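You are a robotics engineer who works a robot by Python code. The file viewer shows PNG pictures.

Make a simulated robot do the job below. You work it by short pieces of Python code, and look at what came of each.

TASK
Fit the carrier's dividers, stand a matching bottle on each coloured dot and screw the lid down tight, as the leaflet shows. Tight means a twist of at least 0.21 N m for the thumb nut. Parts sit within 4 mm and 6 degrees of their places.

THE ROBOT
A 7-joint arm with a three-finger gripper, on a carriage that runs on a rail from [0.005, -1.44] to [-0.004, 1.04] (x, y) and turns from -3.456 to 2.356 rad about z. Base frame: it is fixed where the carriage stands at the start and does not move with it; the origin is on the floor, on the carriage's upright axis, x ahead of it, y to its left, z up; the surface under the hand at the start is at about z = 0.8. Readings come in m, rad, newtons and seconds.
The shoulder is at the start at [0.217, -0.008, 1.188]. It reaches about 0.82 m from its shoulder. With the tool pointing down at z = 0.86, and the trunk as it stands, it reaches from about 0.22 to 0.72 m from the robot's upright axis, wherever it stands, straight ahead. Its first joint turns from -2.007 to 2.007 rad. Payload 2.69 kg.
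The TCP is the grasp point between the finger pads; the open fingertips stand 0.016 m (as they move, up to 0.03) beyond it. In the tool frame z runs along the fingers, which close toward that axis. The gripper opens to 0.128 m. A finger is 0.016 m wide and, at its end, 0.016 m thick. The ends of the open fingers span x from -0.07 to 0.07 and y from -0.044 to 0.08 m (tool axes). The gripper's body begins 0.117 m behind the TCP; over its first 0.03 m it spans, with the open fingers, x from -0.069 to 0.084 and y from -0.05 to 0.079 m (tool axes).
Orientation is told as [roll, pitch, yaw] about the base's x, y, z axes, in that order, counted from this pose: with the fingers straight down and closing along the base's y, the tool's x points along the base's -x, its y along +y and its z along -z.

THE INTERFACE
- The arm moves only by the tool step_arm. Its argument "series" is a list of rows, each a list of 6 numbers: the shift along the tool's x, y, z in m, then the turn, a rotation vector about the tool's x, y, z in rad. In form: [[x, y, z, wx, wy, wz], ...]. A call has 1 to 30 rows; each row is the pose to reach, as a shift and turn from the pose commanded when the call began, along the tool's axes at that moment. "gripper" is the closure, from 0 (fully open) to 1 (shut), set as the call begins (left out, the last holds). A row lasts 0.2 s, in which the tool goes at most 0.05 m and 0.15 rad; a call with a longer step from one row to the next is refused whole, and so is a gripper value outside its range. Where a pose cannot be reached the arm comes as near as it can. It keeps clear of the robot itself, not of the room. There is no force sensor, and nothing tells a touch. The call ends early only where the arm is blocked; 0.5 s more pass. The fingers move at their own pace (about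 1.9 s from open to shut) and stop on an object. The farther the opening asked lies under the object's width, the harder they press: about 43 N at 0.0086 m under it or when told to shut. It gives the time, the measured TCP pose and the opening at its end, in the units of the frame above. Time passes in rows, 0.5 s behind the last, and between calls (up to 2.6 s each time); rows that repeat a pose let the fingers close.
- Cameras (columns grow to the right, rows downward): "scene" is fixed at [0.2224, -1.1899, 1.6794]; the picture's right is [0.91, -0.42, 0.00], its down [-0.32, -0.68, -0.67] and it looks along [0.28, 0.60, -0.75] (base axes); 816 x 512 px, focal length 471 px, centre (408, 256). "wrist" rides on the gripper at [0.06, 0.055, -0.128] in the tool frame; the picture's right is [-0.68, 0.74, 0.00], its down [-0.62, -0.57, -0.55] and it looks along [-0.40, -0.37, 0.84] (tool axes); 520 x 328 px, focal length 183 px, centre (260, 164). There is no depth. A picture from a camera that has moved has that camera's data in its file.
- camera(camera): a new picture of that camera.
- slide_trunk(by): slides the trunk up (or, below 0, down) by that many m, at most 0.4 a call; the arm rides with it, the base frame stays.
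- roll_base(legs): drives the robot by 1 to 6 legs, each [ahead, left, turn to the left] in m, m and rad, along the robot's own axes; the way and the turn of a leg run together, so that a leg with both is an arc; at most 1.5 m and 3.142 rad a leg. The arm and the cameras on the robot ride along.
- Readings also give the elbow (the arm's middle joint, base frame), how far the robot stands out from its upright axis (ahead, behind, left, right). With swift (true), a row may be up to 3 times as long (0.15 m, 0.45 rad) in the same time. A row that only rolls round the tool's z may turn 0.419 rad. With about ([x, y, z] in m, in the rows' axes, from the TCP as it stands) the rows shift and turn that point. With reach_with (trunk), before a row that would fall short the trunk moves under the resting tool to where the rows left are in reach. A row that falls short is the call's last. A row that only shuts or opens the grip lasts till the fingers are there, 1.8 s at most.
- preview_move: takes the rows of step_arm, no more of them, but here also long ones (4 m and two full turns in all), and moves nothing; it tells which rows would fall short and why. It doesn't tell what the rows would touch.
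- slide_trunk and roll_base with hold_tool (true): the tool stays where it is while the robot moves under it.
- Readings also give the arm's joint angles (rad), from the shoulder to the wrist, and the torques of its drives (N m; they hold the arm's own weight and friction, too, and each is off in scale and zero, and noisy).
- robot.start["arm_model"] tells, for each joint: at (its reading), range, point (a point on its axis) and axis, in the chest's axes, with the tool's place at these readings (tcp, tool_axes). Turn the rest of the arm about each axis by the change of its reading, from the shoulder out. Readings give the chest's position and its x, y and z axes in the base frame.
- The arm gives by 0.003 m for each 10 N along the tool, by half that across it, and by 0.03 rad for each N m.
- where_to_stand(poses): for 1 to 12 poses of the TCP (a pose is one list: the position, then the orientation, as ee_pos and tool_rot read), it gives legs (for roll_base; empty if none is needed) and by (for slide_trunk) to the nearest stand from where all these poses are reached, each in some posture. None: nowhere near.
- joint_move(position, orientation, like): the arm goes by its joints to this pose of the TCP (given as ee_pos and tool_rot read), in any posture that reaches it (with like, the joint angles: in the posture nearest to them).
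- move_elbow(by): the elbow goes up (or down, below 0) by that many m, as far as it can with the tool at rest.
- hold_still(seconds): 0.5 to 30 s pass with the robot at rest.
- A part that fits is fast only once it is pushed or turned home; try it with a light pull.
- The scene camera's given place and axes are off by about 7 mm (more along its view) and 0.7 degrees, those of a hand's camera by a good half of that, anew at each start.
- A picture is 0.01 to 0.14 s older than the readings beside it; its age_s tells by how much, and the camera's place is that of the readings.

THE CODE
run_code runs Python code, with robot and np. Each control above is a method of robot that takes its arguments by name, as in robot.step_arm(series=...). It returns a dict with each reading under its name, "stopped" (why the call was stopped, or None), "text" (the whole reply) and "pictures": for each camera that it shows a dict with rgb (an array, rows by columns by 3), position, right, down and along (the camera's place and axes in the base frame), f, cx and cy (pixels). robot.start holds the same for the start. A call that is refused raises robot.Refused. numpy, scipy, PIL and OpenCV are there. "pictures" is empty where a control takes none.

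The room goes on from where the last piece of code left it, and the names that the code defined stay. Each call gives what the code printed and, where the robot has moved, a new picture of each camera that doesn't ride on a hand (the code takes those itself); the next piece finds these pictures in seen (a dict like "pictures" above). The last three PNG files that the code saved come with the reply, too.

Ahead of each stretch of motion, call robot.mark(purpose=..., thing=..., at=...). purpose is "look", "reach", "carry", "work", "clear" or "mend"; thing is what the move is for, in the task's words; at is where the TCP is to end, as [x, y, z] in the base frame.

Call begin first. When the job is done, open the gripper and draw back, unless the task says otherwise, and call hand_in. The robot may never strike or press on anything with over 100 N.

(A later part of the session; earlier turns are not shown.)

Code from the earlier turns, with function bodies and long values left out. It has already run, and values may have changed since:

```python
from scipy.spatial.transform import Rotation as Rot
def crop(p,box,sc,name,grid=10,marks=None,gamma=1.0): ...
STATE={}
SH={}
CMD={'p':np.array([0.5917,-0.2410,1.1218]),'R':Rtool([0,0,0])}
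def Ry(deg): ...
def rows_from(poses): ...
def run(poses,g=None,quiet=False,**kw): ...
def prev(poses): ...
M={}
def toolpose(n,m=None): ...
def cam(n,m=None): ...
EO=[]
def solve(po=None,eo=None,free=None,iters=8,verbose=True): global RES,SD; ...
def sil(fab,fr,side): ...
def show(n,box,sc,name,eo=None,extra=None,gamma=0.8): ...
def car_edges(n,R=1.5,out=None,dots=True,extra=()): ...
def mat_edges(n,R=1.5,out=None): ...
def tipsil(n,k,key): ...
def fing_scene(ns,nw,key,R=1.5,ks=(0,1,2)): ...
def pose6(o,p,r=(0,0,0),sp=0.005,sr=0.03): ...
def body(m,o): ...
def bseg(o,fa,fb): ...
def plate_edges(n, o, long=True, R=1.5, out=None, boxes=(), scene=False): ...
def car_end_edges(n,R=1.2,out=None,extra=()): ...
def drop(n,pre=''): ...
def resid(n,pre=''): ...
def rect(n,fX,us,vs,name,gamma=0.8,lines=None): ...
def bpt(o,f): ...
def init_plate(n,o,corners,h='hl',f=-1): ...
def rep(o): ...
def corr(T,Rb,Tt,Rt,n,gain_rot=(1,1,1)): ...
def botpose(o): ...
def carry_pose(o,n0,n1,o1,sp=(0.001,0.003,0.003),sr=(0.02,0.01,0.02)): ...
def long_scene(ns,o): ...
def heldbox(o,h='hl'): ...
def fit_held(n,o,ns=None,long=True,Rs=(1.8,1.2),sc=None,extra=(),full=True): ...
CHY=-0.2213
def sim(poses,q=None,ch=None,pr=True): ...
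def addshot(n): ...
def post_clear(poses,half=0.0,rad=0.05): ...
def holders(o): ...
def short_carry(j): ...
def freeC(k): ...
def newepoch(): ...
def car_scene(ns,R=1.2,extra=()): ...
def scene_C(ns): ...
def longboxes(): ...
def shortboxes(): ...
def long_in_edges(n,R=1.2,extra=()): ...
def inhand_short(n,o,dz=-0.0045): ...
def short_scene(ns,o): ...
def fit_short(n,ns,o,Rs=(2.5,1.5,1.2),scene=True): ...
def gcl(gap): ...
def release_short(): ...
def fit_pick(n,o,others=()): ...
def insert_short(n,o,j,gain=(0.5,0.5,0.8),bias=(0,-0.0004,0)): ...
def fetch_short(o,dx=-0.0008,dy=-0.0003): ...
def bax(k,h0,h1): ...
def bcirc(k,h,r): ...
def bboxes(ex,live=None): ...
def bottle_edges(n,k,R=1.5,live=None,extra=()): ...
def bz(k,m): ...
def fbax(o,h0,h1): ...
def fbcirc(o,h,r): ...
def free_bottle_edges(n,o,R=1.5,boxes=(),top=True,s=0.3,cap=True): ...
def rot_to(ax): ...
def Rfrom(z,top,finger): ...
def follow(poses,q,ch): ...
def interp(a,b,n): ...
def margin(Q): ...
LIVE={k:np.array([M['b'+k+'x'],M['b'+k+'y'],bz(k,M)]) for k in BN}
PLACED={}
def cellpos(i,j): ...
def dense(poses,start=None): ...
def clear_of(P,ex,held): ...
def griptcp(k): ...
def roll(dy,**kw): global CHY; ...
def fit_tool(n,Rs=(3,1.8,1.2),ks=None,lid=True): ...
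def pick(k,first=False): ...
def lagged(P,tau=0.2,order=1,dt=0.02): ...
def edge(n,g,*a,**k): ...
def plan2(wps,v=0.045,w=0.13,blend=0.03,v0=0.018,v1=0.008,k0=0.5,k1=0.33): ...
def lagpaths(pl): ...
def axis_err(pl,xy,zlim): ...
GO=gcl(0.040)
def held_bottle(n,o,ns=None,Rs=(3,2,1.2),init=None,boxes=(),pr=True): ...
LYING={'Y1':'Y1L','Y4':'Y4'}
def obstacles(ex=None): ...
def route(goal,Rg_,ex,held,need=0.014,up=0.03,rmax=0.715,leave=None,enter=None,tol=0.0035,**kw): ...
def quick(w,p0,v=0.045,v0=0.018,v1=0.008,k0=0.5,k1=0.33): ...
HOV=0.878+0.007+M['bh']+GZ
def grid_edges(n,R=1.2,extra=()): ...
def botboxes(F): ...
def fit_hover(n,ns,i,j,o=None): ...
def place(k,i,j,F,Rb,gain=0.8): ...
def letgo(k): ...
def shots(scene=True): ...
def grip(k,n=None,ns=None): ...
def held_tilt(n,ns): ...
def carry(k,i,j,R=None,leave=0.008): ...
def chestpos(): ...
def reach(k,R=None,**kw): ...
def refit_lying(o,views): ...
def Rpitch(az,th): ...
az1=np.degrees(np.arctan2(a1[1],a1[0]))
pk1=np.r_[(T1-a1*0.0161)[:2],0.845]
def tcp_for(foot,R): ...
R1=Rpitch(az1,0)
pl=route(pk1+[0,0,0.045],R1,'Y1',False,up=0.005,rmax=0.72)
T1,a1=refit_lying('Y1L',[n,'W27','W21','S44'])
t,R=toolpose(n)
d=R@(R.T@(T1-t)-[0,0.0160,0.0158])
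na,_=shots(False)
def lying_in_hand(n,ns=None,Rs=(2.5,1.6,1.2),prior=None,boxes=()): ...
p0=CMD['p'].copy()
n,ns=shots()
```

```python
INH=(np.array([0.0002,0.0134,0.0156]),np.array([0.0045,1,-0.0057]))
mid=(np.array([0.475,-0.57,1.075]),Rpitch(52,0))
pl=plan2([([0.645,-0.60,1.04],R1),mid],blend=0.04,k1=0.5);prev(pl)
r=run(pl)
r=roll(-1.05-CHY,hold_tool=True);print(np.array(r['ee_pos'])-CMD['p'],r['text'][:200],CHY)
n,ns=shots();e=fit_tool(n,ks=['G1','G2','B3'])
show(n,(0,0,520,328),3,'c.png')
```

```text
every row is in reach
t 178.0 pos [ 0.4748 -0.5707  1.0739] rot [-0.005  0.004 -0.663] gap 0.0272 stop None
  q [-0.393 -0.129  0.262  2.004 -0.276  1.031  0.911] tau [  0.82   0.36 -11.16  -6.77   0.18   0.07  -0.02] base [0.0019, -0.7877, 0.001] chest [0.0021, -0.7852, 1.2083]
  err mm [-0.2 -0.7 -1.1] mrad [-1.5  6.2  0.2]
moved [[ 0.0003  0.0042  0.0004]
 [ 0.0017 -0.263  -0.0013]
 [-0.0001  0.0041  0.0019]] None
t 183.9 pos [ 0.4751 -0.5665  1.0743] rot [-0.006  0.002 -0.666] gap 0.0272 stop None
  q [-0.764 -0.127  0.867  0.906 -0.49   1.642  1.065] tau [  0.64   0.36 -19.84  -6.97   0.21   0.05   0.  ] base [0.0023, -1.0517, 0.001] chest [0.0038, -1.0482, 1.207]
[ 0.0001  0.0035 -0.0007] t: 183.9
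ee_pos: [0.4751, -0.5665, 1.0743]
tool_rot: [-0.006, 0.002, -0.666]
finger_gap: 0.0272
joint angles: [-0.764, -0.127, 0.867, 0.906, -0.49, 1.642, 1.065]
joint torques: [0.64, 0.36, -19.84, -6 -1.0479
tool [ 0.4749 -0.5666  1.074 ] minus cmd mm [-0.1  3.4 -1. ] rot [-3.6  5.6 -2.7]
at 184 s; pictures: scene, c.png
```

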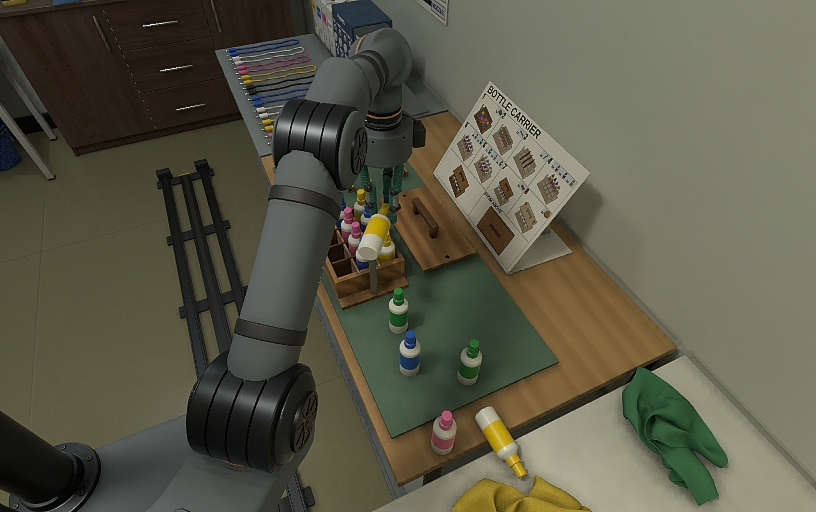

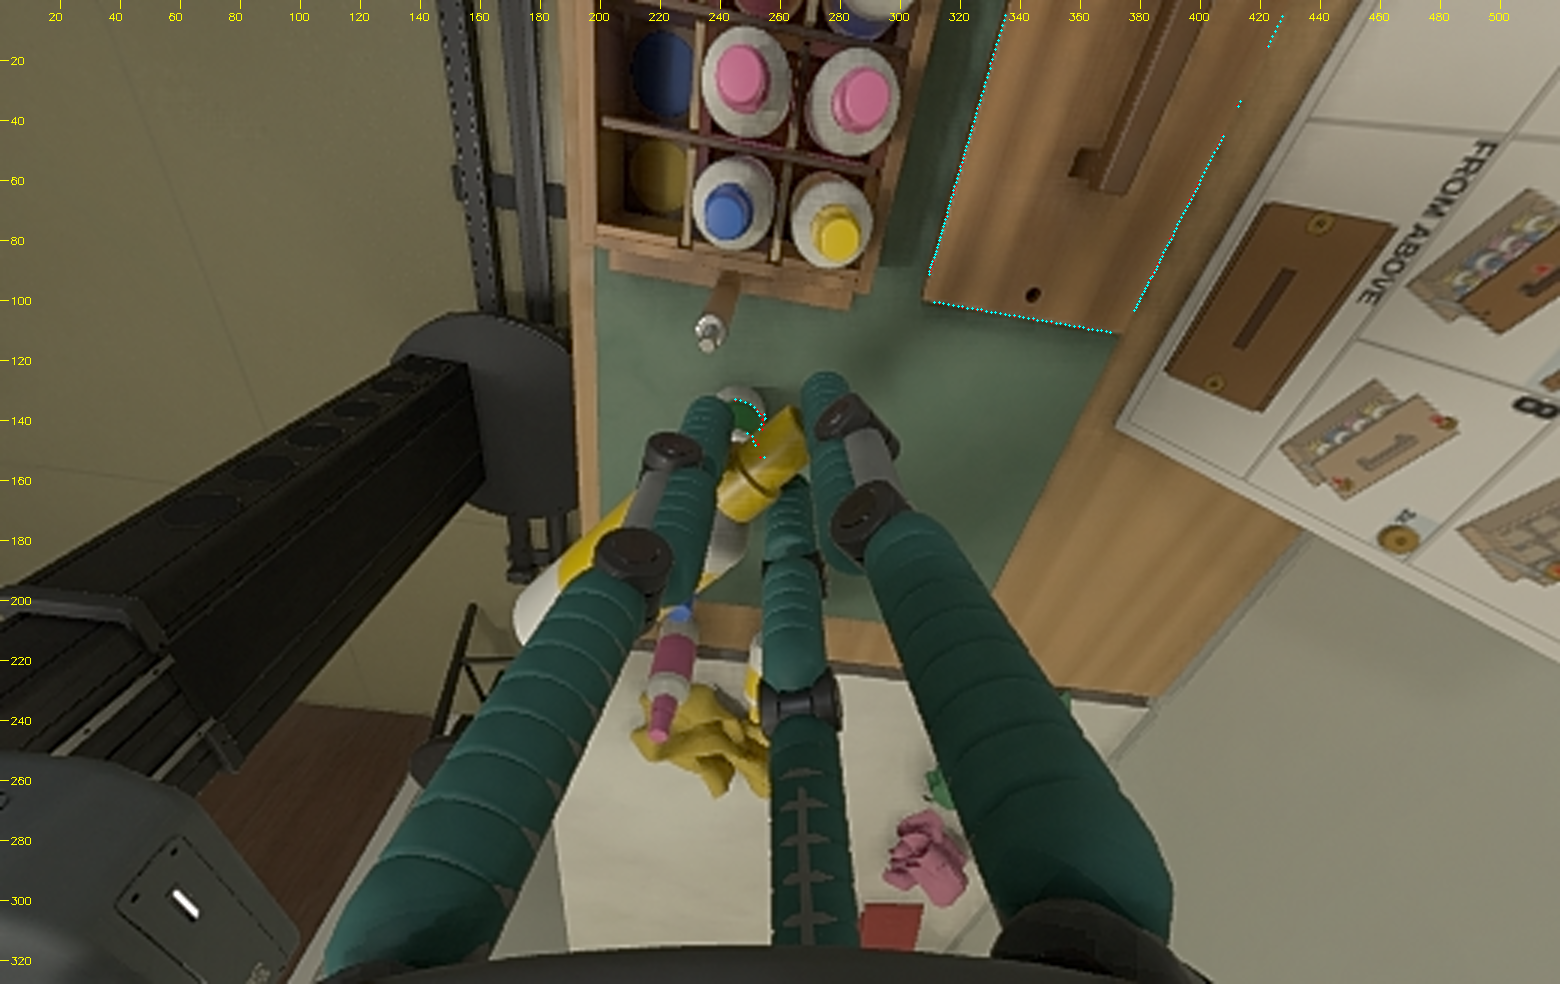

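```python
import inspect
CMD['p']=np.array([0.475,-0.5662,1.075])
def tcp_for2(foot,R,cap=INH[0]): return foot+R[:,1]*(M['bh']-cap[1])-R[:,2]*cap[2]-R[:,0]*cap[0]
def held_pts(p,R,cap,ax):
    c=p+R@cap;a=R@ax;return np.array([c-a*s for s in np.linspace(0.03,M['bh'],6)])
def held_clear(pl,cap,ax,ex):
    O=obstacles(ex);out=[]
    for p,R in pl:
        P=held_pts(p,R,cap,ax);a=R@ax;drop=0.02*np.sqrt(max(0,1-a[2]**2))
        dxy=np.hypot(P[:,None,0]-O[:,0],P[:,None,1]-O[:,1])-O[:,2]-0.02;b=(P[:,2]-drop)[:,None]-O[:,3]
        out.append(np.where((dxy>0)&(b>0),np.hypot(dxy,b),np.maximum(dxy,b)).min())
    return np.array(out)
c=cellpos(-1,1.5)
for az in (62,64,66):
    Rf=Rpitch(az,90);g=tcp_for2(c,Rf)
    pl=plan2([(np.array([0.43,-0.47,1.105]),Rpitch((52+az)/2,45)),(np.r_[g[:2],1.095],Rf),(g+[0,0,0.066],Rf)],v=0.04,w=0.12)
    Q,E=follow(pl+[(g,Rf)],np.array(STATE['joint angles']),chestpos())
    print(az,len(pl),E,'margin',margin(Q).round(2),'end',Q[-1].round(2),'maxdq',abs(np.diff(Q[:-1],axis=0)).max(0).round(2))
    print(held_clear(pl,*INH,'Y1').round(3))
print(Q.round(2))
print(obstacles('Y1').round(3))
```

```text
62 18 9.459196174366245e-06 margin [0.33 1.64 0.74 0.42 2.41 0.98 0.83] end [-1.58  0.66  1.59  1.53  0.45 -1.88  2.17] maxdq [0.28 0.37 0.16 0.19 0.15 0.27 0.21]
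[0.069 0.067 0.061 0.054 0.046 0.041 0.043 0.051 0.049 0.042 0.042 0.037 0.04  0.03  0.018 0.011 0.009 0.009]
64 18 9.615473667120345e-06 margin [0.49 1.84 0.74 0.37 2.39 0.91 0.8 ] end [-1.43  0.48  1.58  1.58  0.48 -1.95  2.2 ] maxdq [0.23 0.3  0.16 0.19 0.13 0.28 0.18]
[0.069 0.067 0.061 0.054 0.046 0.041 0.042 0.049 0.048 0.042 0.041 0.037 0.04  0.031 0.018 0.011 0.009 0.009]
66 18 7.607843382480709e-06 margin [0.68 2.05 0.74 0.34 2.35 0.86 0.78] end [-1.26  0.26  1.58  1.62  0.52 -2.    2.22] maxdq [0.17 0.22 0.16 0.19 0.12 0.29 0.15]
[0.069 0.067 0.061 0.054 0.045 0.04  0.041 0.048 0.048 0.041 0.041 0.037 0.039 0.031 0.018 0.011 0.009 0.009]
[[-0.76 -0.15  0.81  1.01 -0.44  1.51  1.12]
 [-0.74 -0.19  0.73  1.16 -0.36  1.32  1.2 ]
 [-0.73 -0.23  0.63  1.35 -0.28  1.06  1.3 ]
 [-0.72 -0.27  0.56  1.52 -0.21  0.81  1.39]
 [-0.72 -0.3   0.5   1.66 -0.17  0.57  1.49]
 [-0.75 -0.31  0.46  1.8  -0.16  0.32  1.61]
 [-0.85 -0.19  0.43  1.93 -0.21  0.06  1.76]
 [-1.02  0.04  0.43  2.05 -0.17 -0.21  1.81]
 [-1.1   0.12  0.48  2.13 -0.05 -0.5   1.82]
 [-1.13  0.16  0.55  2.19  0.06 -0.79  1.86]
 [-1.16  0.18  0.64  2.22  0.15 -1.08  1.91]
 [-1.2   0.21  0.75  2.22  0.25 -1.35  1.99]
 [-1.23  0.23  0.88  2.17  0.34 -1.6   2.07]
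 [-1.26  0.26  1.03  2.08  0.44 -1.84  2.16]
 [-1.28  0.27  1.18  1.99  0.48 -1.95  2.2 ]
 [-1.28  0.28  1.26  1.93  0.5  -1.98  2.21]
 [-1.28  0.28  1.32  1.88  0.51 -1.99  2.22]
 [-1.28  0.28  1.35  1.85  0.51 -2.    2.22]
 [-1.26  0.26  1.58  1.62  0.52 -2.    2.22]]
[[ 0.459 -0.668  0.02   0.895]
 [ 0.459 -0.668  0.011  0.936]
 [ 0.438 -0.768  0.02   0.895]
 [ 0.438 -0.768  0.011  0.936]
 [ 0.536 -0.834  0.02   0.895]
 [ 0.536 -0.834  0.011  0.936]
 [ 0.429 -0.929  0.02   0.886]
 [ 0.429 -0.929  0.011  0.927]
 [ 0.494 -0.468  0.02   0.907]
 [ 0.494 -0.468  0.011  0.947]
 [ 0.494 -0.418  0.02   0.907]
 [ 0.494 -0.418  0.011  0.947]
 [ 0.494 -0.368  0.02   0.907]
 [ 0.494 -0.368  0.011  0.947]
 [ 0.494 -0.518  0.02   0.907]
 [ 0.494 -0.518  0.011  0.947]
 [ 0.444 -0.368  0.02   0.907]
 [ 0.444 -0.368  0.011  0.947]
 [ 0.444 -0.418  0.02   0.907]
 [ 0.444 -0.418  0.011  0.947]
 [ 0.444 -0.518  0.02   0.907]
 [ 0.444 -0.518  0.011  0.947]
 [ 0.444 -0.468  0.02   0.907]
 [ 0.444 -0.468  0.011  0.947]
 [ 0.444 -0.566  0.007  0.97 ]
 [ 0.444 -0.32   0.007  0.97 ]
 [ 0.525 -1.032  0.022  0.843]
 [ 0.525 -1.002  0.022  0.842]
 [ 0.525 -0.982  0.022  0.841]
 [ 0.525 -0.957  0.022  0.84 ]
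 [ 0.525 -0.932  0.022  0.838]]
at 184 s; pictures: none, as the robot has not moved
```

```python
Rf=Rpitch(63,90);g=tcp_for2(c,Rf);print(g)
pl=plan2([(np.array([0.415,-0.48,1.10]),Rpitch(58,48)),(np.r_[g[:2]+[-0.003,0],1.085],Rf),(g+[0,0,0.066],Rf)],v=0.04,w=0.12)
print(len(pl),held_clear(pl,*INH,'Y1').round(3))
t=robot.preview_move(series=rows_from(pl))['text'];print(t);assert t.startswith('every row')
robot.mark(purpose='carry',thing='yellow bottle',at=list(g))
r=run(pl)
n,ns=shots();show(n,(0,0,520,328),2,'a.png')
```

```text
[ 0.387  -0.382   0.9339]
18 [0.069 0.066 0.06  0.054 0.048 0.043 0.042 0.047 0.048 0.043 0.039 0.035 0.035 0.027 0.02  0.011 0.009 0.009]
every row is in reach
t 187.9 pos [ 0.3867 -0.3831  0.9996] rot [ 1.563  0.004 -0.476] gap 0.0272 stop None
  q [-1.497  0.546  1.354  1.813  0.489 -1.939  2.199] tau [  1.17  -0.32 -19.37  -3.8    0.17  -1.4   -0.14] base [0.0023, -1.0518, 0.001] chest [0.0039, -1.0484, 1.207]
  err mm [-0.3 -1.1 -0.3] mrad [-5.1  7.1 -4.7]
at 188 s; pictures: scene, a.png
```

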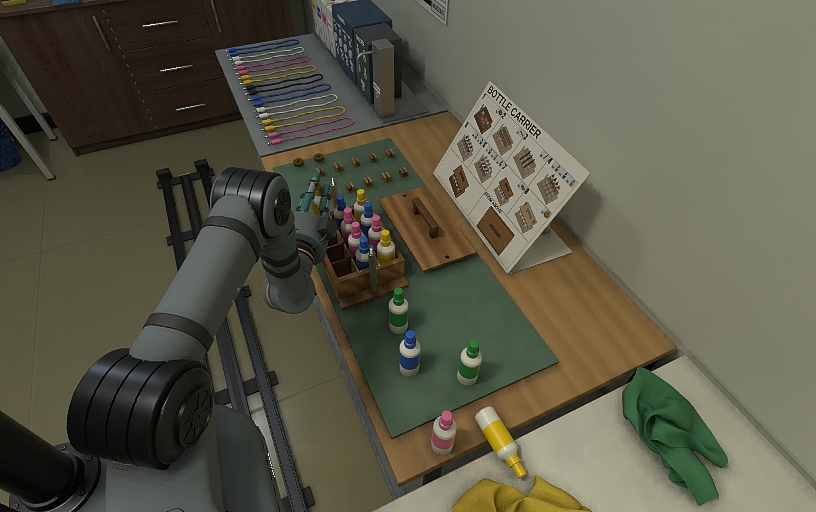

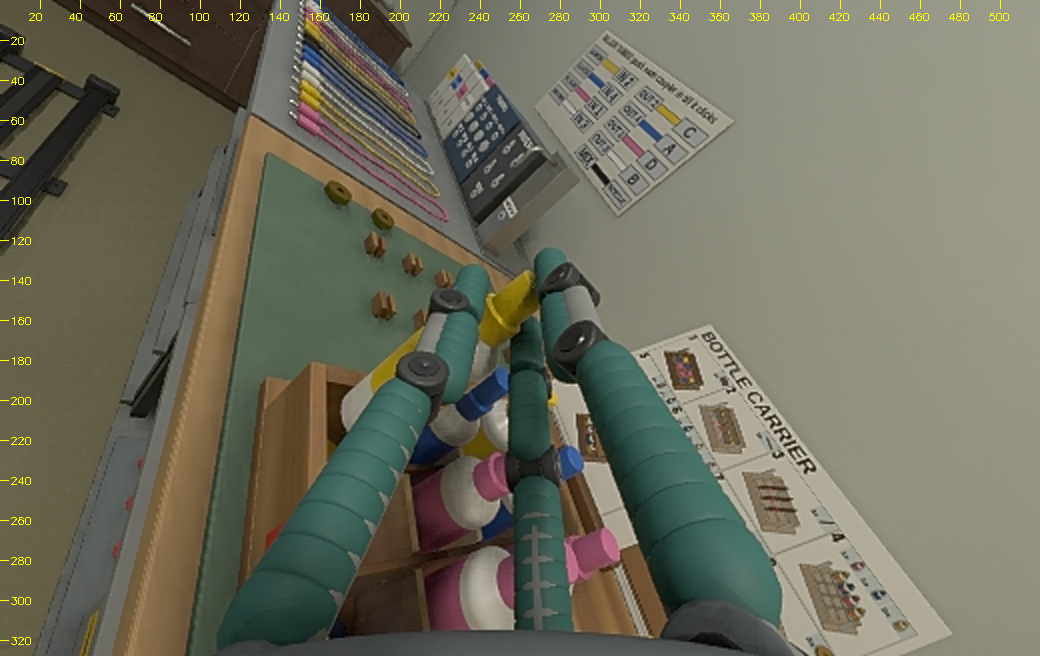

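```python
newepoch();t,R=toolpose(n)
hb=botboxes([t+R@INH[0]-[0,0,M['bh']]]+list(PLACED.values())+list(LIVE.values()))
for R_ in (2.5,1.5,1.2):
    EO.clear();car_edges(n,R_,extra=hb,dots=False);car_end_edges(n,min(R_,1.5),extra=hb)
    if R_<2: grid_edges(n,extra=hb)
    solve([],None,free=lambda k:k.startswith(n+'.'),verbose=False)
t,R=toolpose(n);print('tool',t,(t-CMD['p'])*1000,Rot.from_matrix(R@CMD['R'].T).as_rotvec()*1000)
T,Rb,F=lying_in_hand(n,None,prior=INH)
print('cell-foot',(c-F)*1000);resid(n)
th=np.linspace(0,2*np.pi,40);ring=[F+0.02*(Rb[:,0]*np.cos(a)+Rb[:,1]*np.sin(a)) for a in th]
show(n,(110,110,300,320),5,'a.png',extra=ring)
```

```text
tool [ 0.3873 -0.3835  0.9988] [ 0.2918 -1.4787 -1.0453] [-5.7166  6.8204 -4.1666]
h50 in tool: cap mm [ 0.2 13.1 15.8] axis [-0.0019  1.     -0.0079] foot [ 0.3938 -0.369   0.8852] world axis [ 0.0049 -0.0022  1.    ]
cell-foot [  0.1186   0.9445 -64.5365]
ox-1       n= 37 med=+0.15 first=+0.26 last=+0.24 sd=0.16 at [155. 214.]
ix-1       n= 25 med=-0.31 first=-0.28 last=-0.23 sd=0.05 at [163. 214.]
oy1        n=  5 med=+0.15 first=+0.16 last=+0.21 sd=0.07 at [168. 183.]
ldA        n= 16 med=+0.16 first=+0.00 last=+0.24 sd=0.15 at [209. 298.]
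ldA        n= 17 med=+0.05 first=+0.11 last=-0.01 sd=0.11 at [213. 299.]
ldA        n=  6 med=+0.06 first=+0.02 last=+0.09 sd=0.08 at [208. 266.]
sd0        n= 12 med=-0.37 first=-0.48 last=-0.22 sd=0.15 at [224. 274.]
h50cap     n= 14 med=+0.01 first=-0.41 last=-0.07 sd=0.29 at [257. 140.]
h50body    n= 10 med=-0.01 first=-0.03 last=+0.09 sd=0.06 at [183. 189.]
h50hl0     n=  8 med=-0.02 first=+0.21 last=+0.01 sd=0.21 at [185. 192.]
h50c0      n=  5 med=+0.01 first=-0.08 last=+0.16 sd=0.17 at [246. 174.]
at 188 s; pictures: a.png
```

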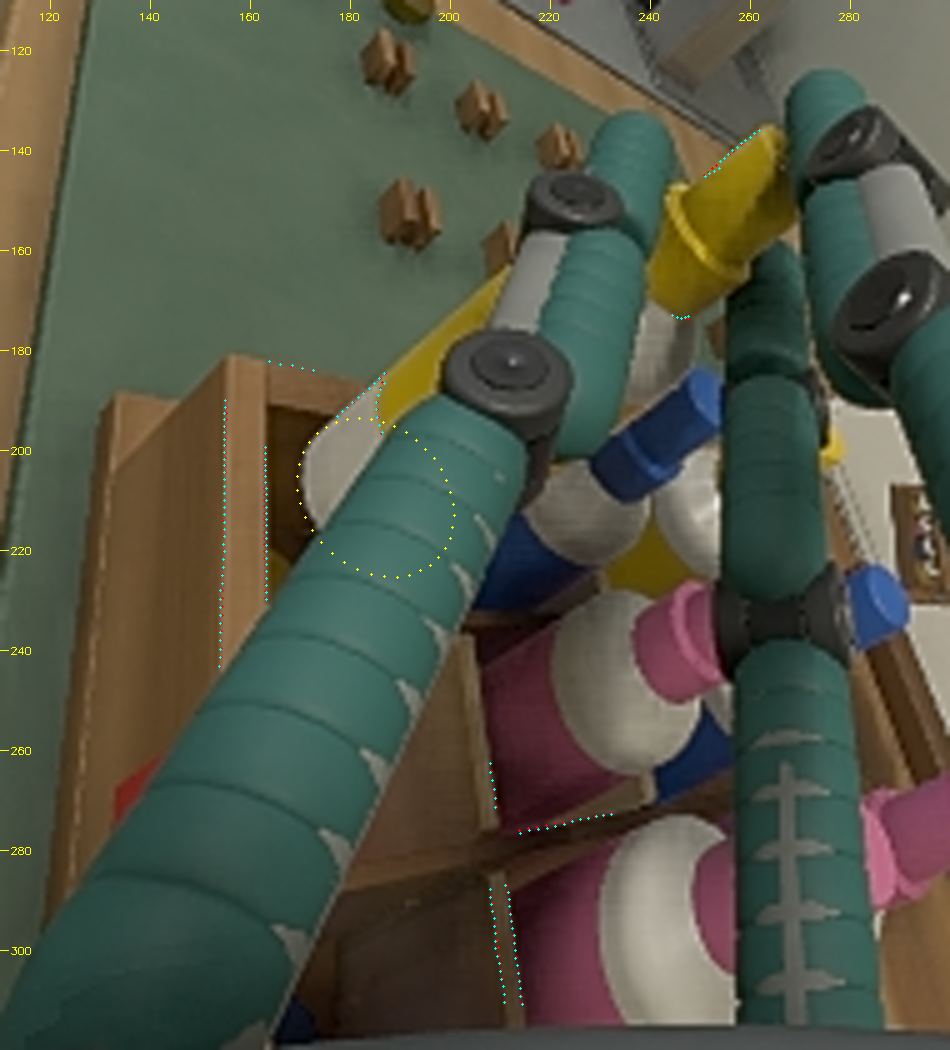

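```python
p0=CMD['p'].copy();R0=CMD['R'];d=np.array([0.0001,0.0007]);D=0.0643
r=run([(p0+[d[0],d[1],-z],R0) for z in (0.006,0.020,0.038,0.053,D-0.003,D)])
n,ns=shots();T,Rb,F=lying_in_hand(n,None,prior=INH);print((c-F)*1000);show(n,(110,110,330,320),4,'a.png')
```

```text
t 189.2 pos [ 0.3867 -0.3826  0.9349] rot [ 1.569  0.003 -0.475] gap 0.0272 stop None
  q [-1.473  0.508  1.58   1.588  0.503 -1.943  2.201] tau [  0.94   1.03 -17.64  -3.32   0.33  -1.36  -0.08] base [0.0023, -1.0518, 0.001] chest [0.0038, -1.0485, 1.207]
  err mm [-0.4 -1.3 -0.7] mrad [-0.2  3.5 -3.8]
h51 in tool: cap mm [ 0.4 13.4 15.5] axis [-0.0091  0.9999  0.0122] foot [ 0.3915 -0.369   0.822 ] world axis [0.0172 0.0069 0.9998]
[ 2.4192  0.9459 -1.4088]
at 189 s; pictures: scene, a.png
```

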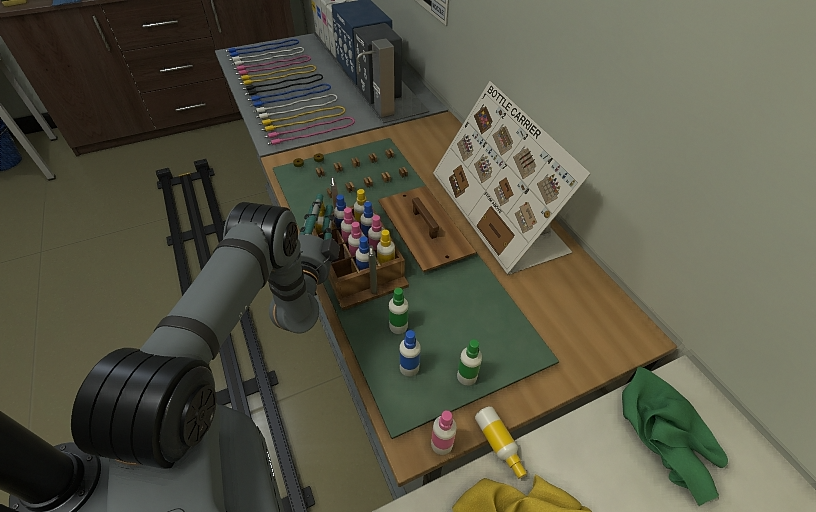

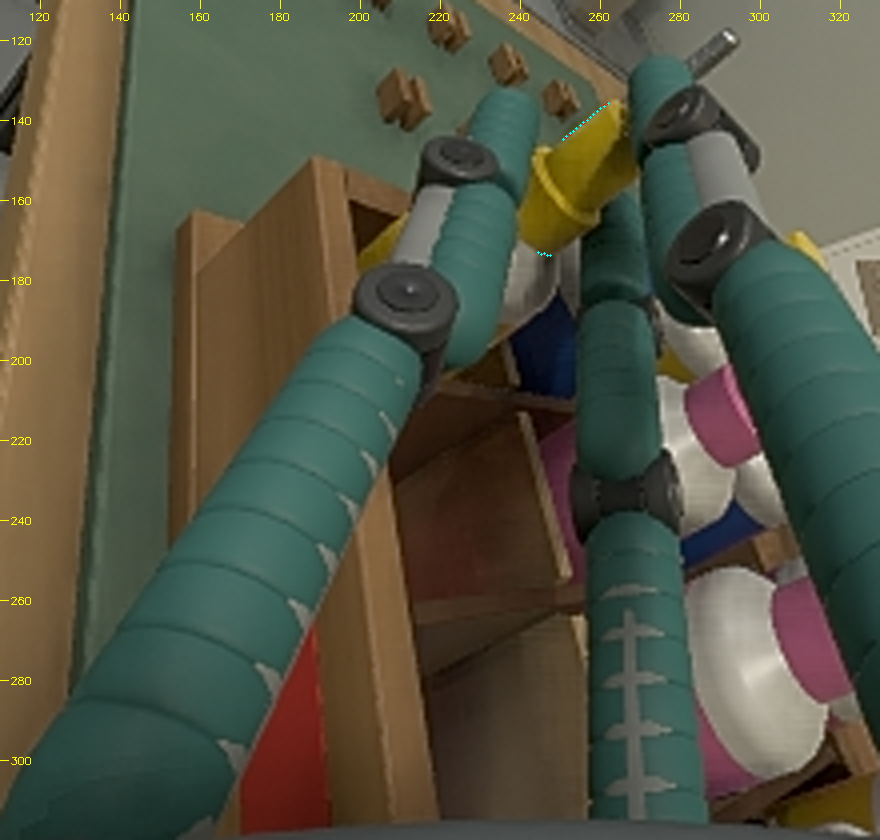

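```python
PLACED['Y1']=c;LYING.pop('Y1')
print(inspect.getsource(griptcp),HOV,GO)
p0=CMD['p'].copy();R0=CMD['R'];h=R0[:,2];Rg=Ry(-30);g=griptcp('B3');print(g)
def tipclear(pl,ex=None,gap=0.04):
    O=obstacles(ex);out=[];rr=gap/2+0.008
    for p,R in pl:
        P=[];rad=[]
        for a in np.radians([90,-30,210]):
            u=R@np.array([np.cos(a),np.sin(a),0])
            for z,r_,w in ((0.022,rr,0.008),(0.008,rr,0.008),(-0.005,rr+0.004,0.011),(-0.03,rr+0.008,0.012),(-0.06,rr+0.014,0.012),(-0.09,rr+0.02,0.014)): P.append(p+u*r_+R[:,2]*z);rad.append(w)
        P=np.array(P);rad=np.array(rad)[:,None]
        dxy=np.hypot(P[:,None,0]-O[:,0],P[:,None,1]-O[:,1])-O[:,2];b=P[:,2][:,None]-O[:,3]
        out.append((np.where((dxy>0)&(b>0),np.hypot(dxy,b),np.maximum(dxy,b))-rad).min())
    return np.array(out)
wp=[(p0-h*0.035+[0,0,0.02],R0),(np.array([0.365,-0.48,1.01]),Rpitch(62,60)),(np.array([0.40,-0.66,1.04]),Rpitch(61,15)),(np.r_[g[:2],1.02],Rg),(g,Rg)]
pl=plan2(wp,v=0.04,w=0.13,blend=0.025)
Q,E=follow(pl,np.array(STATE['joint angles']),chestpos());print(len(pl),E,margin(Q).round(2));print(np.c_[Q.round(2),np.array([p for p,R in pl]).round(3),tipclear(pl).round(3)])
prev(pl)
```

```text
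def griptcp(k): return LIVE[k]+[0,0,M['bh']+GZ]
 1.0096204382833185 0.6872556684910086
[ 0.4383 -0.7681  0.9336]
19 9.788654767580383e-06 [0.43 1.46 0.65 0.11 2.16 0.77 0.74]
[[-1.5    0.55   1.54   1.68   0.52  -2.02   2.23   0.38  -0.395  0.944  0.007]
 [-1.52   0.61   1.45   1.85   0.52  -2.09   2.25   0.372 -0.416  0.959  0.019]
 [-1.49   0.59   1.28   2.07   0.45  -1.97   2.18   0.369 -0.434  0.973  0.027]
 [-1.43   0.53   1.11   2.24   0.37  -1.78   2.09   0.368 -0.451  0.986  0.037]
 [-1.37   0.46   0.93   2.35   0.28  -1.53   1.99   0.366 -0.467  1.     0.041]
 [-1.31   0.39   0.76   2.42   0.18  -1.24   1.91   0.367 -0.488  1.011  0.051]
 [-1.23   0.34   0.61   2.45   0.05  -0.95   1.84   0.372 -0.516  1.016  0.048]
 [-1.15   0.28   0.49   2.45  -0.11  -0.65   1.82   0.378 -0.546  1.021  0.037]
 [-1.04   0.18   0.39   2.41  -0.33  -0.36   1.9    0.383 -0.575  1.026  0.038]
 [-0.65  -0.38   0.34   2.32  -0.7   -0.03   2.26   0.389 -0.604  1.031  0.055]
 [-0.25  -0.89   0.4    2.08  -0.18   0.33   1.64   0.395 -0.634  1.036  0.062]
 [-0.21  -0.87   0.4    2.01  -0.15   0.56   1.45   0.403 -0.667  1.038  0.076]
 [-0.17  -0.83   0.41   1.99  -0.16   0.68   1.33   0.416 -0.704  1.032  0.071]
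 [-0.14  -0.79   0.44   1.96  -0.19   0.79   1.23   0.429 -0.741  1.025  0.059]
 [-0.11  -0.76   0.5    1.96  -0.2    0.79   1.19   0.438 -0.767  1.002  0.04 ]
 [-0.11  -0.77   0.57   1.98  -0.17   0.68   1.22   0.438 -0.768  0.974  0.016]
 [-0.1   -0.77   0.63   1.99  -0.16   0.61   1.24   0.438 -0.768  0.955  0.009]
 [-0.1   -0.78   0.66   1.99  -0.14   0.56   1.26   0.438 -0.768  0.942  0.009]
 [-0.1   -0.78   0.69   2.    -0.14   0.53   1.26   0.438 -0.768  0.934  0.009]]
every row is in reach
at 189 s; pictures: scene
```

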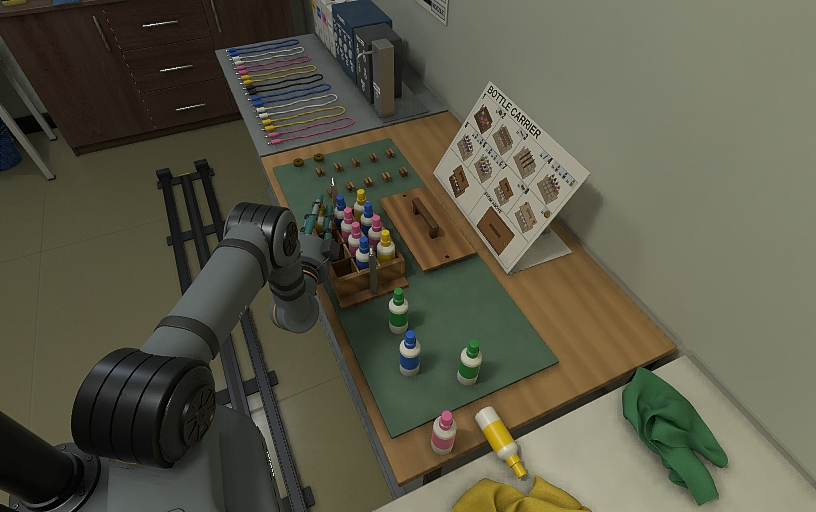

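```python
wp=[(p0-h*0.028+[0,0,0.025],R0),(np.array([0.40,-0.44,1.03]),Rpitch(62,50)),(np.array([0.43,-0.58,1.045]),Rpitch(60,5)),(np.r_[g[:2],1.025],Rg),(g,Rg)]
pl=plan2(wp,v=0.04,w=0.13,blend=0.025)
Q,E=follow(pl,np.array(STATE['joint angles']),chestpos());print(len(pl),E,margin(Q).round(2));print(np.c_[Q.round(2),np.array([p for p,R in pl]).round(3),tipclear(pl).round(3)])
prev(pl)
```

```text
22 8.494087535368133e-06 [0.45 1.69 0.76 0.4  2.35 0.85 0.77]
[[-1.49   0.55   1.53   1.68   0.51  -2.01   2.23   0.381 -0.393  0.947  0.006]
 [-1.5    0.58   1.41   1.86   0.49  -2.02   2.22   0.377 -0.409  0.966  0.012]
 [-1.45   0.52   1.24   2.02   0.4   -1.82   2.12   0.381 -0.415  0.979  0.017]
 [-1.39   0.45   1.07   2.12   0.31  -1.56   2.02   0.386 -0.421  0.992  0.022]
 [-1.33   0.38   0.91   2.16   0.2   -1.25   1.93   0.391 -0.428  1.005  0.031]
 [-1.28   0.32   0.77   2.15   0.09  -0.91   1.85   0.395 -0.434  1.017  0.042]
 [-1.22   0.25   0.66   2.09  -0.04  -0.56   1.81   0.4   -0.443  1.028  0.051]
 [-1.13   0.15   0.59   2.04  -0.22  -0.28   1.85   0.405 -0.463  1.033  0.052]
 [-0.8   -0.29   0.56   1.95  -0.43   0.02   2.01   0.41  -0.486  1.035  0.055]
 [-0.49  -0.67   0.6    1.75  -0.23   0.36   1.7    0.415 -0.509  1.037  0.047]
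 [-0.49  -0.64   0.61   1.64  -0.2    0.62   1.51   0.42  -0.532  1.04   0.038]
 [-0.51  -0.57   0.63   1.54  -0.23   0.87   1.37   0.425 -0.555  1.042  0.04 ]
 [-0.52  -0.51   0.66   1.45  -0.29   1.08   1.26   0.43  -0.584  1.044  0.047]
 [-0.46  -0.54   0.6    1.57  -0.28   1.05   1.23   0.432 -0.623  1.04   0.048]
 [-0.39  -0.56   0.54   1.7   -0.26   0.99   1.22   0.434 -0.662  1.036  0.071]
 [-0.33  -0.59   0.49   1.82  -0.24   0.93   1.19   0.435 -0.702  1.032  0.067]
 [-0.27  -0.6    0.45   1.92  -0.23   0.88   1.16   0.437 -0.741  1.028  0.062]
 [-0.22  -0.61   0.47   2.01  -0.2    0.76   1.16   0.438 -0.768  1.004  0.041]
 [-0.21  -0.62   0.55   2.04  -0.17   0.65   1.19   0.438 -0.768  0.975  0.016]
 [-0.21  -0.63   0.6    2.05  -0.15   0.57   1.21   0.438 -0.768  0.955  0.009]
 [-0.21  -0.63   0.64   2.05  -0.13   0.52   1.23   0.438 -0.768  0.942  0.009]
 [-0.21  -0.63   0.66   2.05  -0.12   0.49   1.24   0.438 -0.768  0.934  0.009]]
every row is in reach
at 189 s; pictures: scene
```

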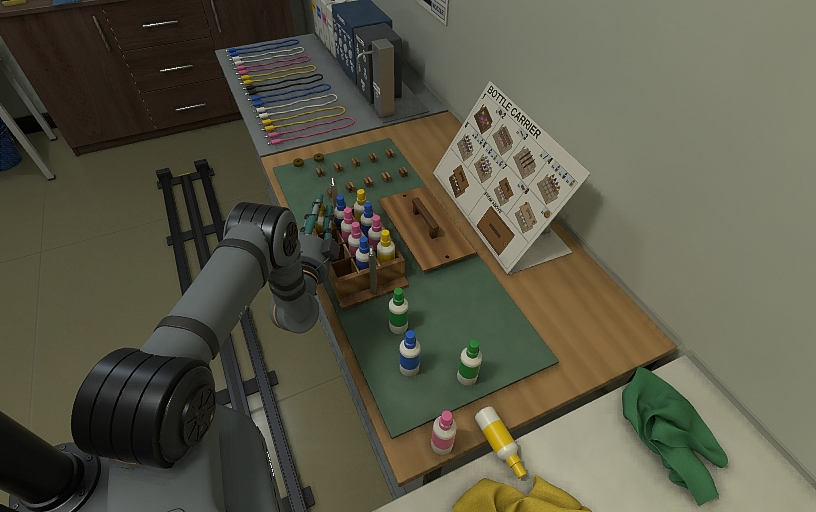

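```python
pe=p0-h*0.03+[0,0,0.03]
robot.mark(purpose='clear',thing='yellow bottle',at=list(pe))
r=run([(p0,R0),(p0,R0),(p0-h*0.004+[0,0,0.001],R0),(p0-h*0.016+[0,0,0.006],R0),(p0-h*0.026+[0,0,0.017],R0),(pe,R0)],g=gcl(0.038))
n,ns=shots();show(n,(110,110,330,320),4,'a.png',eo=[])
```

```text
t 191.3 pos [ 0.3715 -0.4093  0.9658] rot [ 1.567  0.003 -0.475] gap 0.0381 stop None
  q [-1.539  0.618  1.47   1.812  0.545 -2.105  2.269] tau [  0.7    0.71 -16.74  -3.4    0.26  -1.21  -0.03] base [0.0023, -1.0518, 0.001] chest [0.0036, -1.0486, 1.207]
  err mm [-2.  -1.3  0.2] mrad [-2.   4.4 -3.8]
at 191 s; pictures: scene, a.png
```

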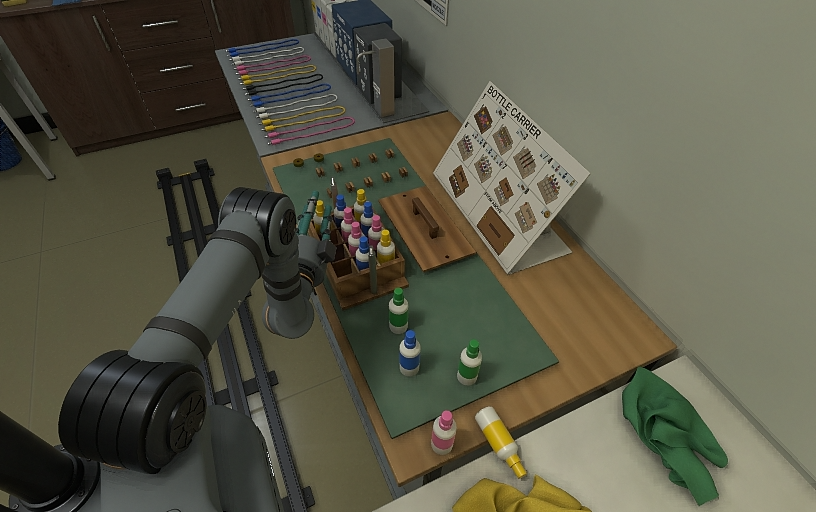

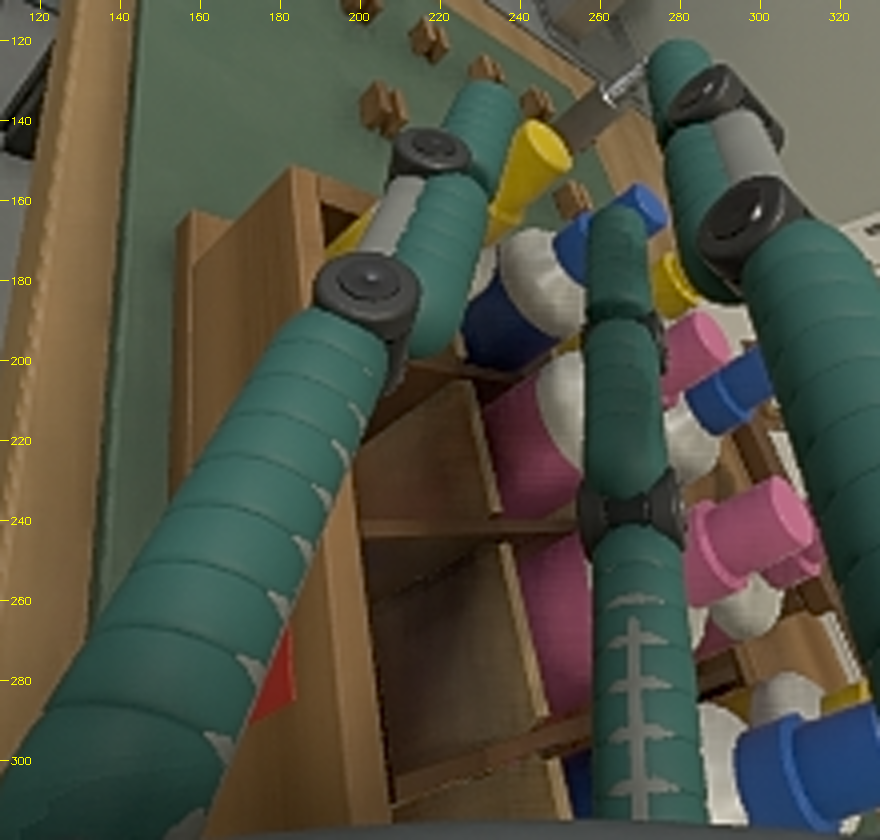

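```python
wp=[(np.array([0.40,-0.44,1.03]),Rpitch(62,50)),(np.array([0.43,-0.58,1.045]),Rpitch(60,5)),(np.r_[g[:2],1.03],Rg),(g,Rg)]
pl=plan2(wp,v=0.04,w=0.13,blend=0.025)
print(len(pl),tipclear(pl).round(3))
t=robot.preview_move(series=rows_from(pl))['text'];assert t.startswith('every row'),t
robot.mark(purpose='reach',thing='blue bottle',at=list(g))
r=run(pl,g=GO)
n,ns=shots();show(n,(130,40,390,300),3,'a.png',eo=[])
```

```text
21 [0.015 0.018 0.023 0.03  0.039 0.05  0.051 0.054 0.052 0.039 0.039 0.047 0.046 0.065 0.072 0.067 0.054 0.023 0.009 0.009 0.009]
t 196.2 pos [ 0.4364 -0.7682  0.9326] rot [-0.006  0.005 -0.524] gap 0.04 stop None
  q [-0.185 -0.665  0.67   2.054 -0.12   0.489  1.244] tau [  2.08  -0.23 -14.13  -3.75   0.35  -0.06  -0.04] base [0.0023, -1.0518, 0.001] chest [0.0036, -1.0475, 1.2091]
  err mm [-1.9 -0.1 -1. ] mrad [-2.7  7.3 -0.4]
at 196 s; pictures: scene, a.png
```

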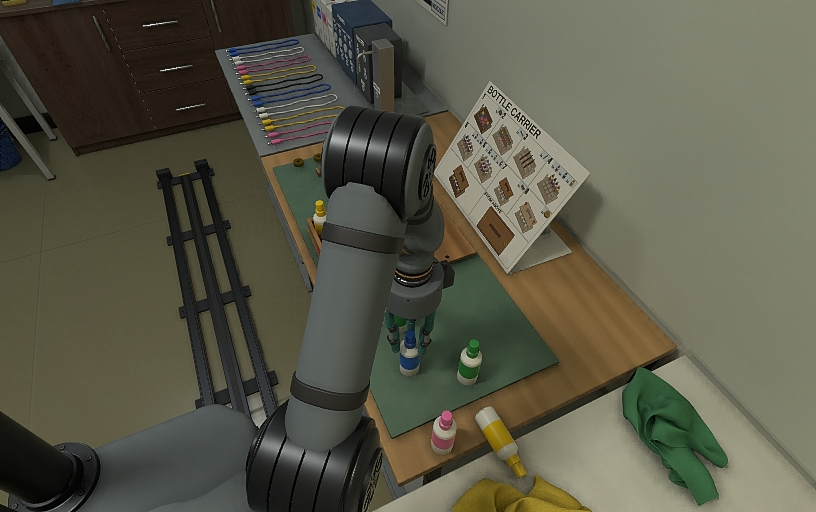

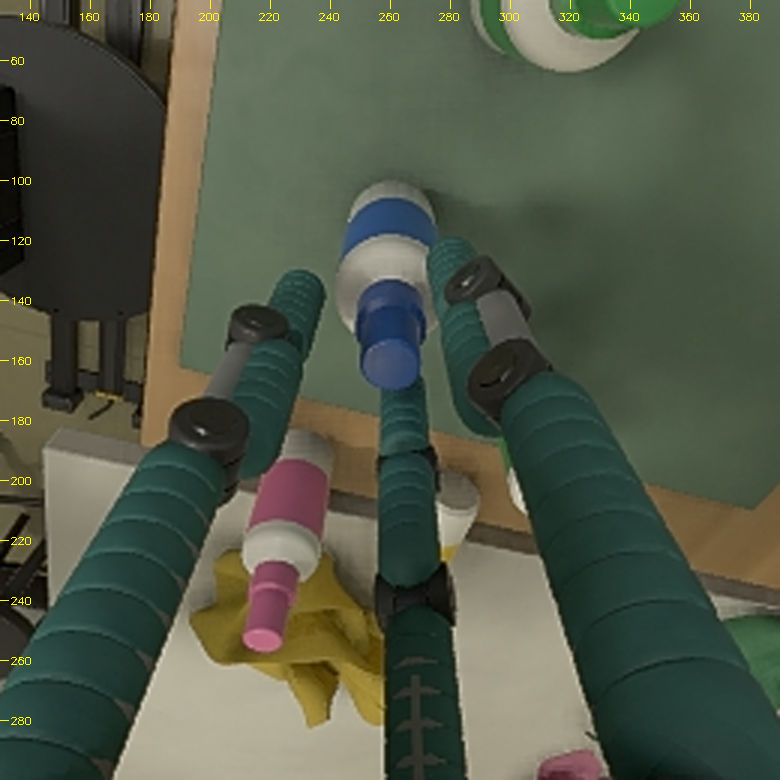

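```python
grip('B3',n,ns)
r=carry('B3',-1,-0.5,Ry(-30))
n,ns=shots();T,Rb,F=fit_hover(n,ns,-1,-0.5);show(n,(130,20,390,280),3,'a.png')
```

```text
tool [ 0.4366 -0.7688  0.9335] minus cmd mm [-1.7 -0.7 -0.1] rot [-3.3  7.3 -0.3]
h53 cap-tool mm [1.8 0.5 1.7] tilt mrad [ 0. -4.] foot [ 0.4384 -0.7678  0.8086]
neck-tool [1.7 0.7] [1.8 0.6]
gap 0.0228
route [[0.44, -0.768, 0.979], [0.357, -0.627, 1.034], [0.394, -0.468, 1.031]] rows 12 clear [0.008, 0.008]
every row is in reach
t 199.6 pos [ 0.3931 -0.4678  1.0103] rot [-0.006  0.003 -0.524] gap 0.0228 stop None
  q [-0.922 -0.168  1.147  0.593 -0.51   1.688  1.101] tau [  1.66   0.13 -21.83  -6.76   0.38  -0.06   0.01] base [0.0023, -1.0518, 0.001] chest [0.004, -1.0473, 1.2091]
  err mm [-0.6  0.2 -0.3] mrad [-3.7  5.6 -0.4]
h54 cap-tool mm [ 0.1 -0.3  1.9] tilt mrad [ 8. -6.] foot [ 0.3931 -0.4679  0.8853]
C [ 0.4437 -0.4431 -0.0025] tool-cmd [ 0.3 -0.4 -0.6] cell-foot mm [  0.5  -0.1 -64.7]
at 200 s; pictures: scene, a.png
```

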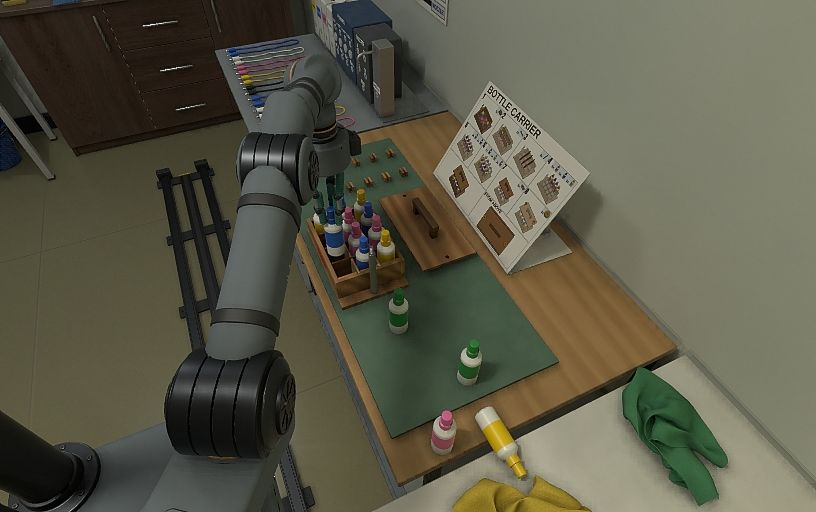

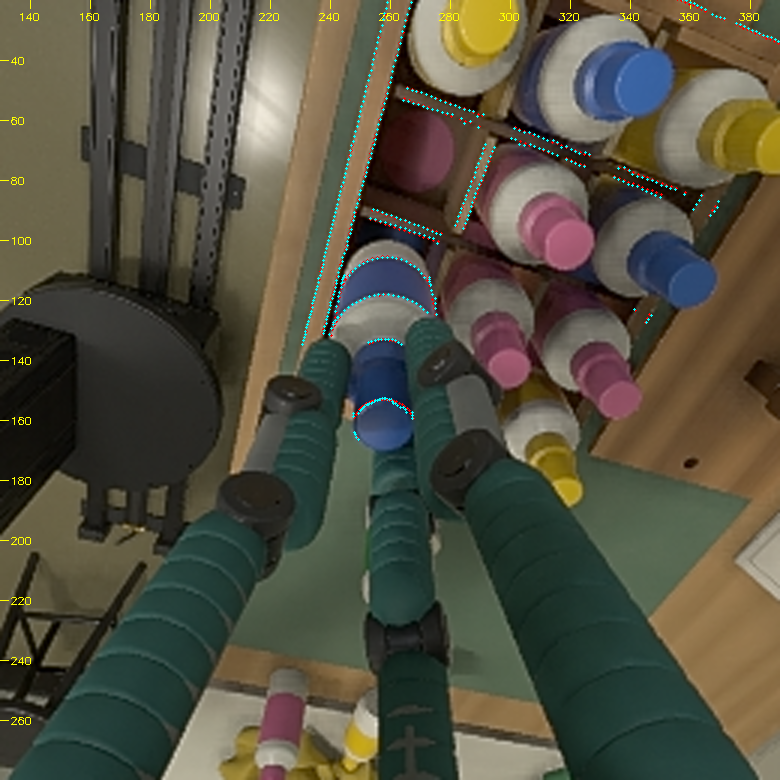

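```python
place('B3',-1,-0.5,F,Rb);letgo('B3')
g=griptcp('P4');pl=route(g,Ry(-30),'P4',False,up=0.005,enter=LIVE['P4'][2]+M['bh']+0.034)
Q,E=follow(pl,np.array(STATE['joint angles']),chestpos());print(len(pl),E,margin(Q).round(2));print(np.c_[Q.round(2),np.array([p for p,R in pl]).round(3),tipclear(pl).round(3)])
prev(pl)
```

```text
t 201.0 pos [ 0.3931 -0.4697  0.9446] rot [-0.006  0.002 -0.523] gap 0.0228 stop None
  q [-0.867 -0.239  1.227  0.695 -0.415  1.452  1.211] tau [  0.44   0.53 -20.51  -7.09   0.3   -0.04  -0.04] base [0.0023, -1.0518, 0.001] chest [0.0039, -1.0473, 1.2091]
  err mm [-0.9 -1.7 -1.6] mrad [-4.2  4.7  0.6]
route [[0.394, -0.468, 1.014], [0.412, -0.699, 1.038], [0.429, -0.929, 1.035]] rows 16 clear [0.017, 0.017]
16 5.308408341900574e-06 [1.06 1.7  0.52 0.12 2.37 1.23 1.74]
[[-0.9   -0.19   1.12   0.65  -0.49   1.63   1.13   0.394 -0.473  1.01   0.034]
 [-0.79  -0.31   0.99   0.9   -0.43   1.48   1.19   0.396 -0.499  1.017  0.041]
 [-0.68  -0.41   0.85   1.17  -0.37   1.32   1.24   0.399 -0.539  1.021  0.029]
 [-0.58  -0.49   0.73   1.4   -0.32   1.19   1.27   0.403 -0.583  1.026  0.032]
 [-0.49  -0.55   0.62   1.59  -0.29   1.09   1.27   0.406 -0.627  1.03   0.045]
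 [-0.41  -0.59   0.53   1.75  -0.27   1.01   1.25   0.41  -0.672  1.035  0.075]
 [-0.33  -0.62   0.44   1.9   -0.25   0.94   1.22   0.413 -0.716  1.037  0.077]
 [-0.25  -0.64   0.37   2.03  -0.23   0.87   1.18   0.416 -0.761  1.037  0.093]
 [-0.17  -0.65   0.31   2.14  -0.21   0.81   1.13   0.42  -0.805  1.036  0.112]
 [-0.08  -0.66   0.25   2.23  -0.2    0.77   1.06   0.423 -0.85   1.036  0.09 ]
 [ 0.01  -0.65   0.21   2.31  -0.19   0.73   0.98   0.427 -0.895  1.035  0.079]
 [ 0.08  -0.65   0.25   2.38  -0.15   0.59   0.93   0.429 -0.928  1.013  0.059]
 [ 0.09  -0.65   0.37   2.43  -0.1    0.4    0.98   0.429 -0.929  0.977  0.025]
 [ 0.09  -0.65   0.46   2.44  -0.07   0.28   1.02   0.429 -0.929  0.952  0.009]
 [ 0.09  -0.66   0.53   2.44  -0.05   0.2    1.04   0.429 -0.929  0.936  0.009]
 [ 0.09  -0.66   0.57   2.44  -0.04   0.15   1.05   0.429 -0.929  0.925  0.009]]
every row is in reach
at 203 s; pictures: scene
```

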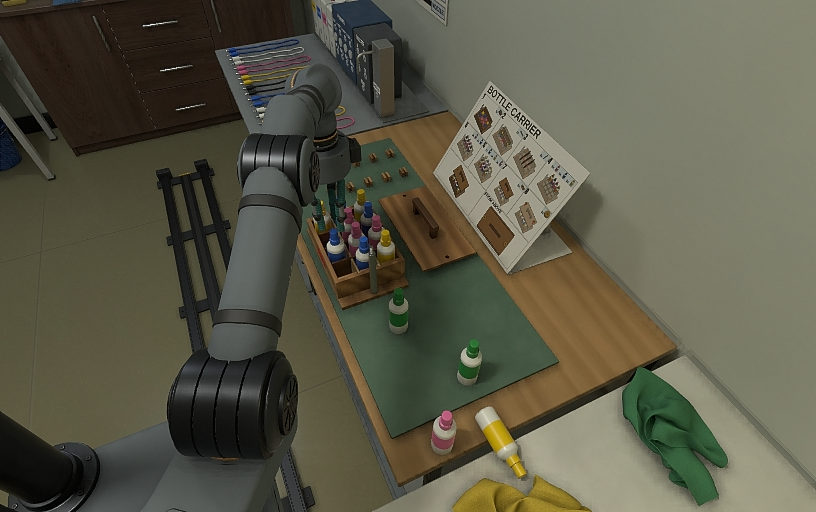

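```python
reach('P4',Ry(-30))
n,ns=shots();show(n,(0,0,520,328),2,'a.png',eo=[])
```

```text
route [[0.394, -0.468, 1.014], [0.412, -0.699, 1.038], [0.429, -0.929, 1.035]] rows 16 clear [0.017, 0.017]
t 206.6 pos [ 0.4275 -0.9315  0.9248] rot [-0.006  0.004 -0.523] gap 0.0403 stop None
  q [ 0.12  -0.695  0.567  2.442 -0.037  0.161  1.056] tau [  1.4    0.04 -10.45  -2.22   0.38   0.    -0.04] base [0.0023, -1.0518, 0.001] chest [0.0029, -1.046, 1.2081]
  err mm [-1.7 -2.2  0.2] mrad [-3.2  6.5  0.6]
at 207 s; pictures: scene, a.png
```

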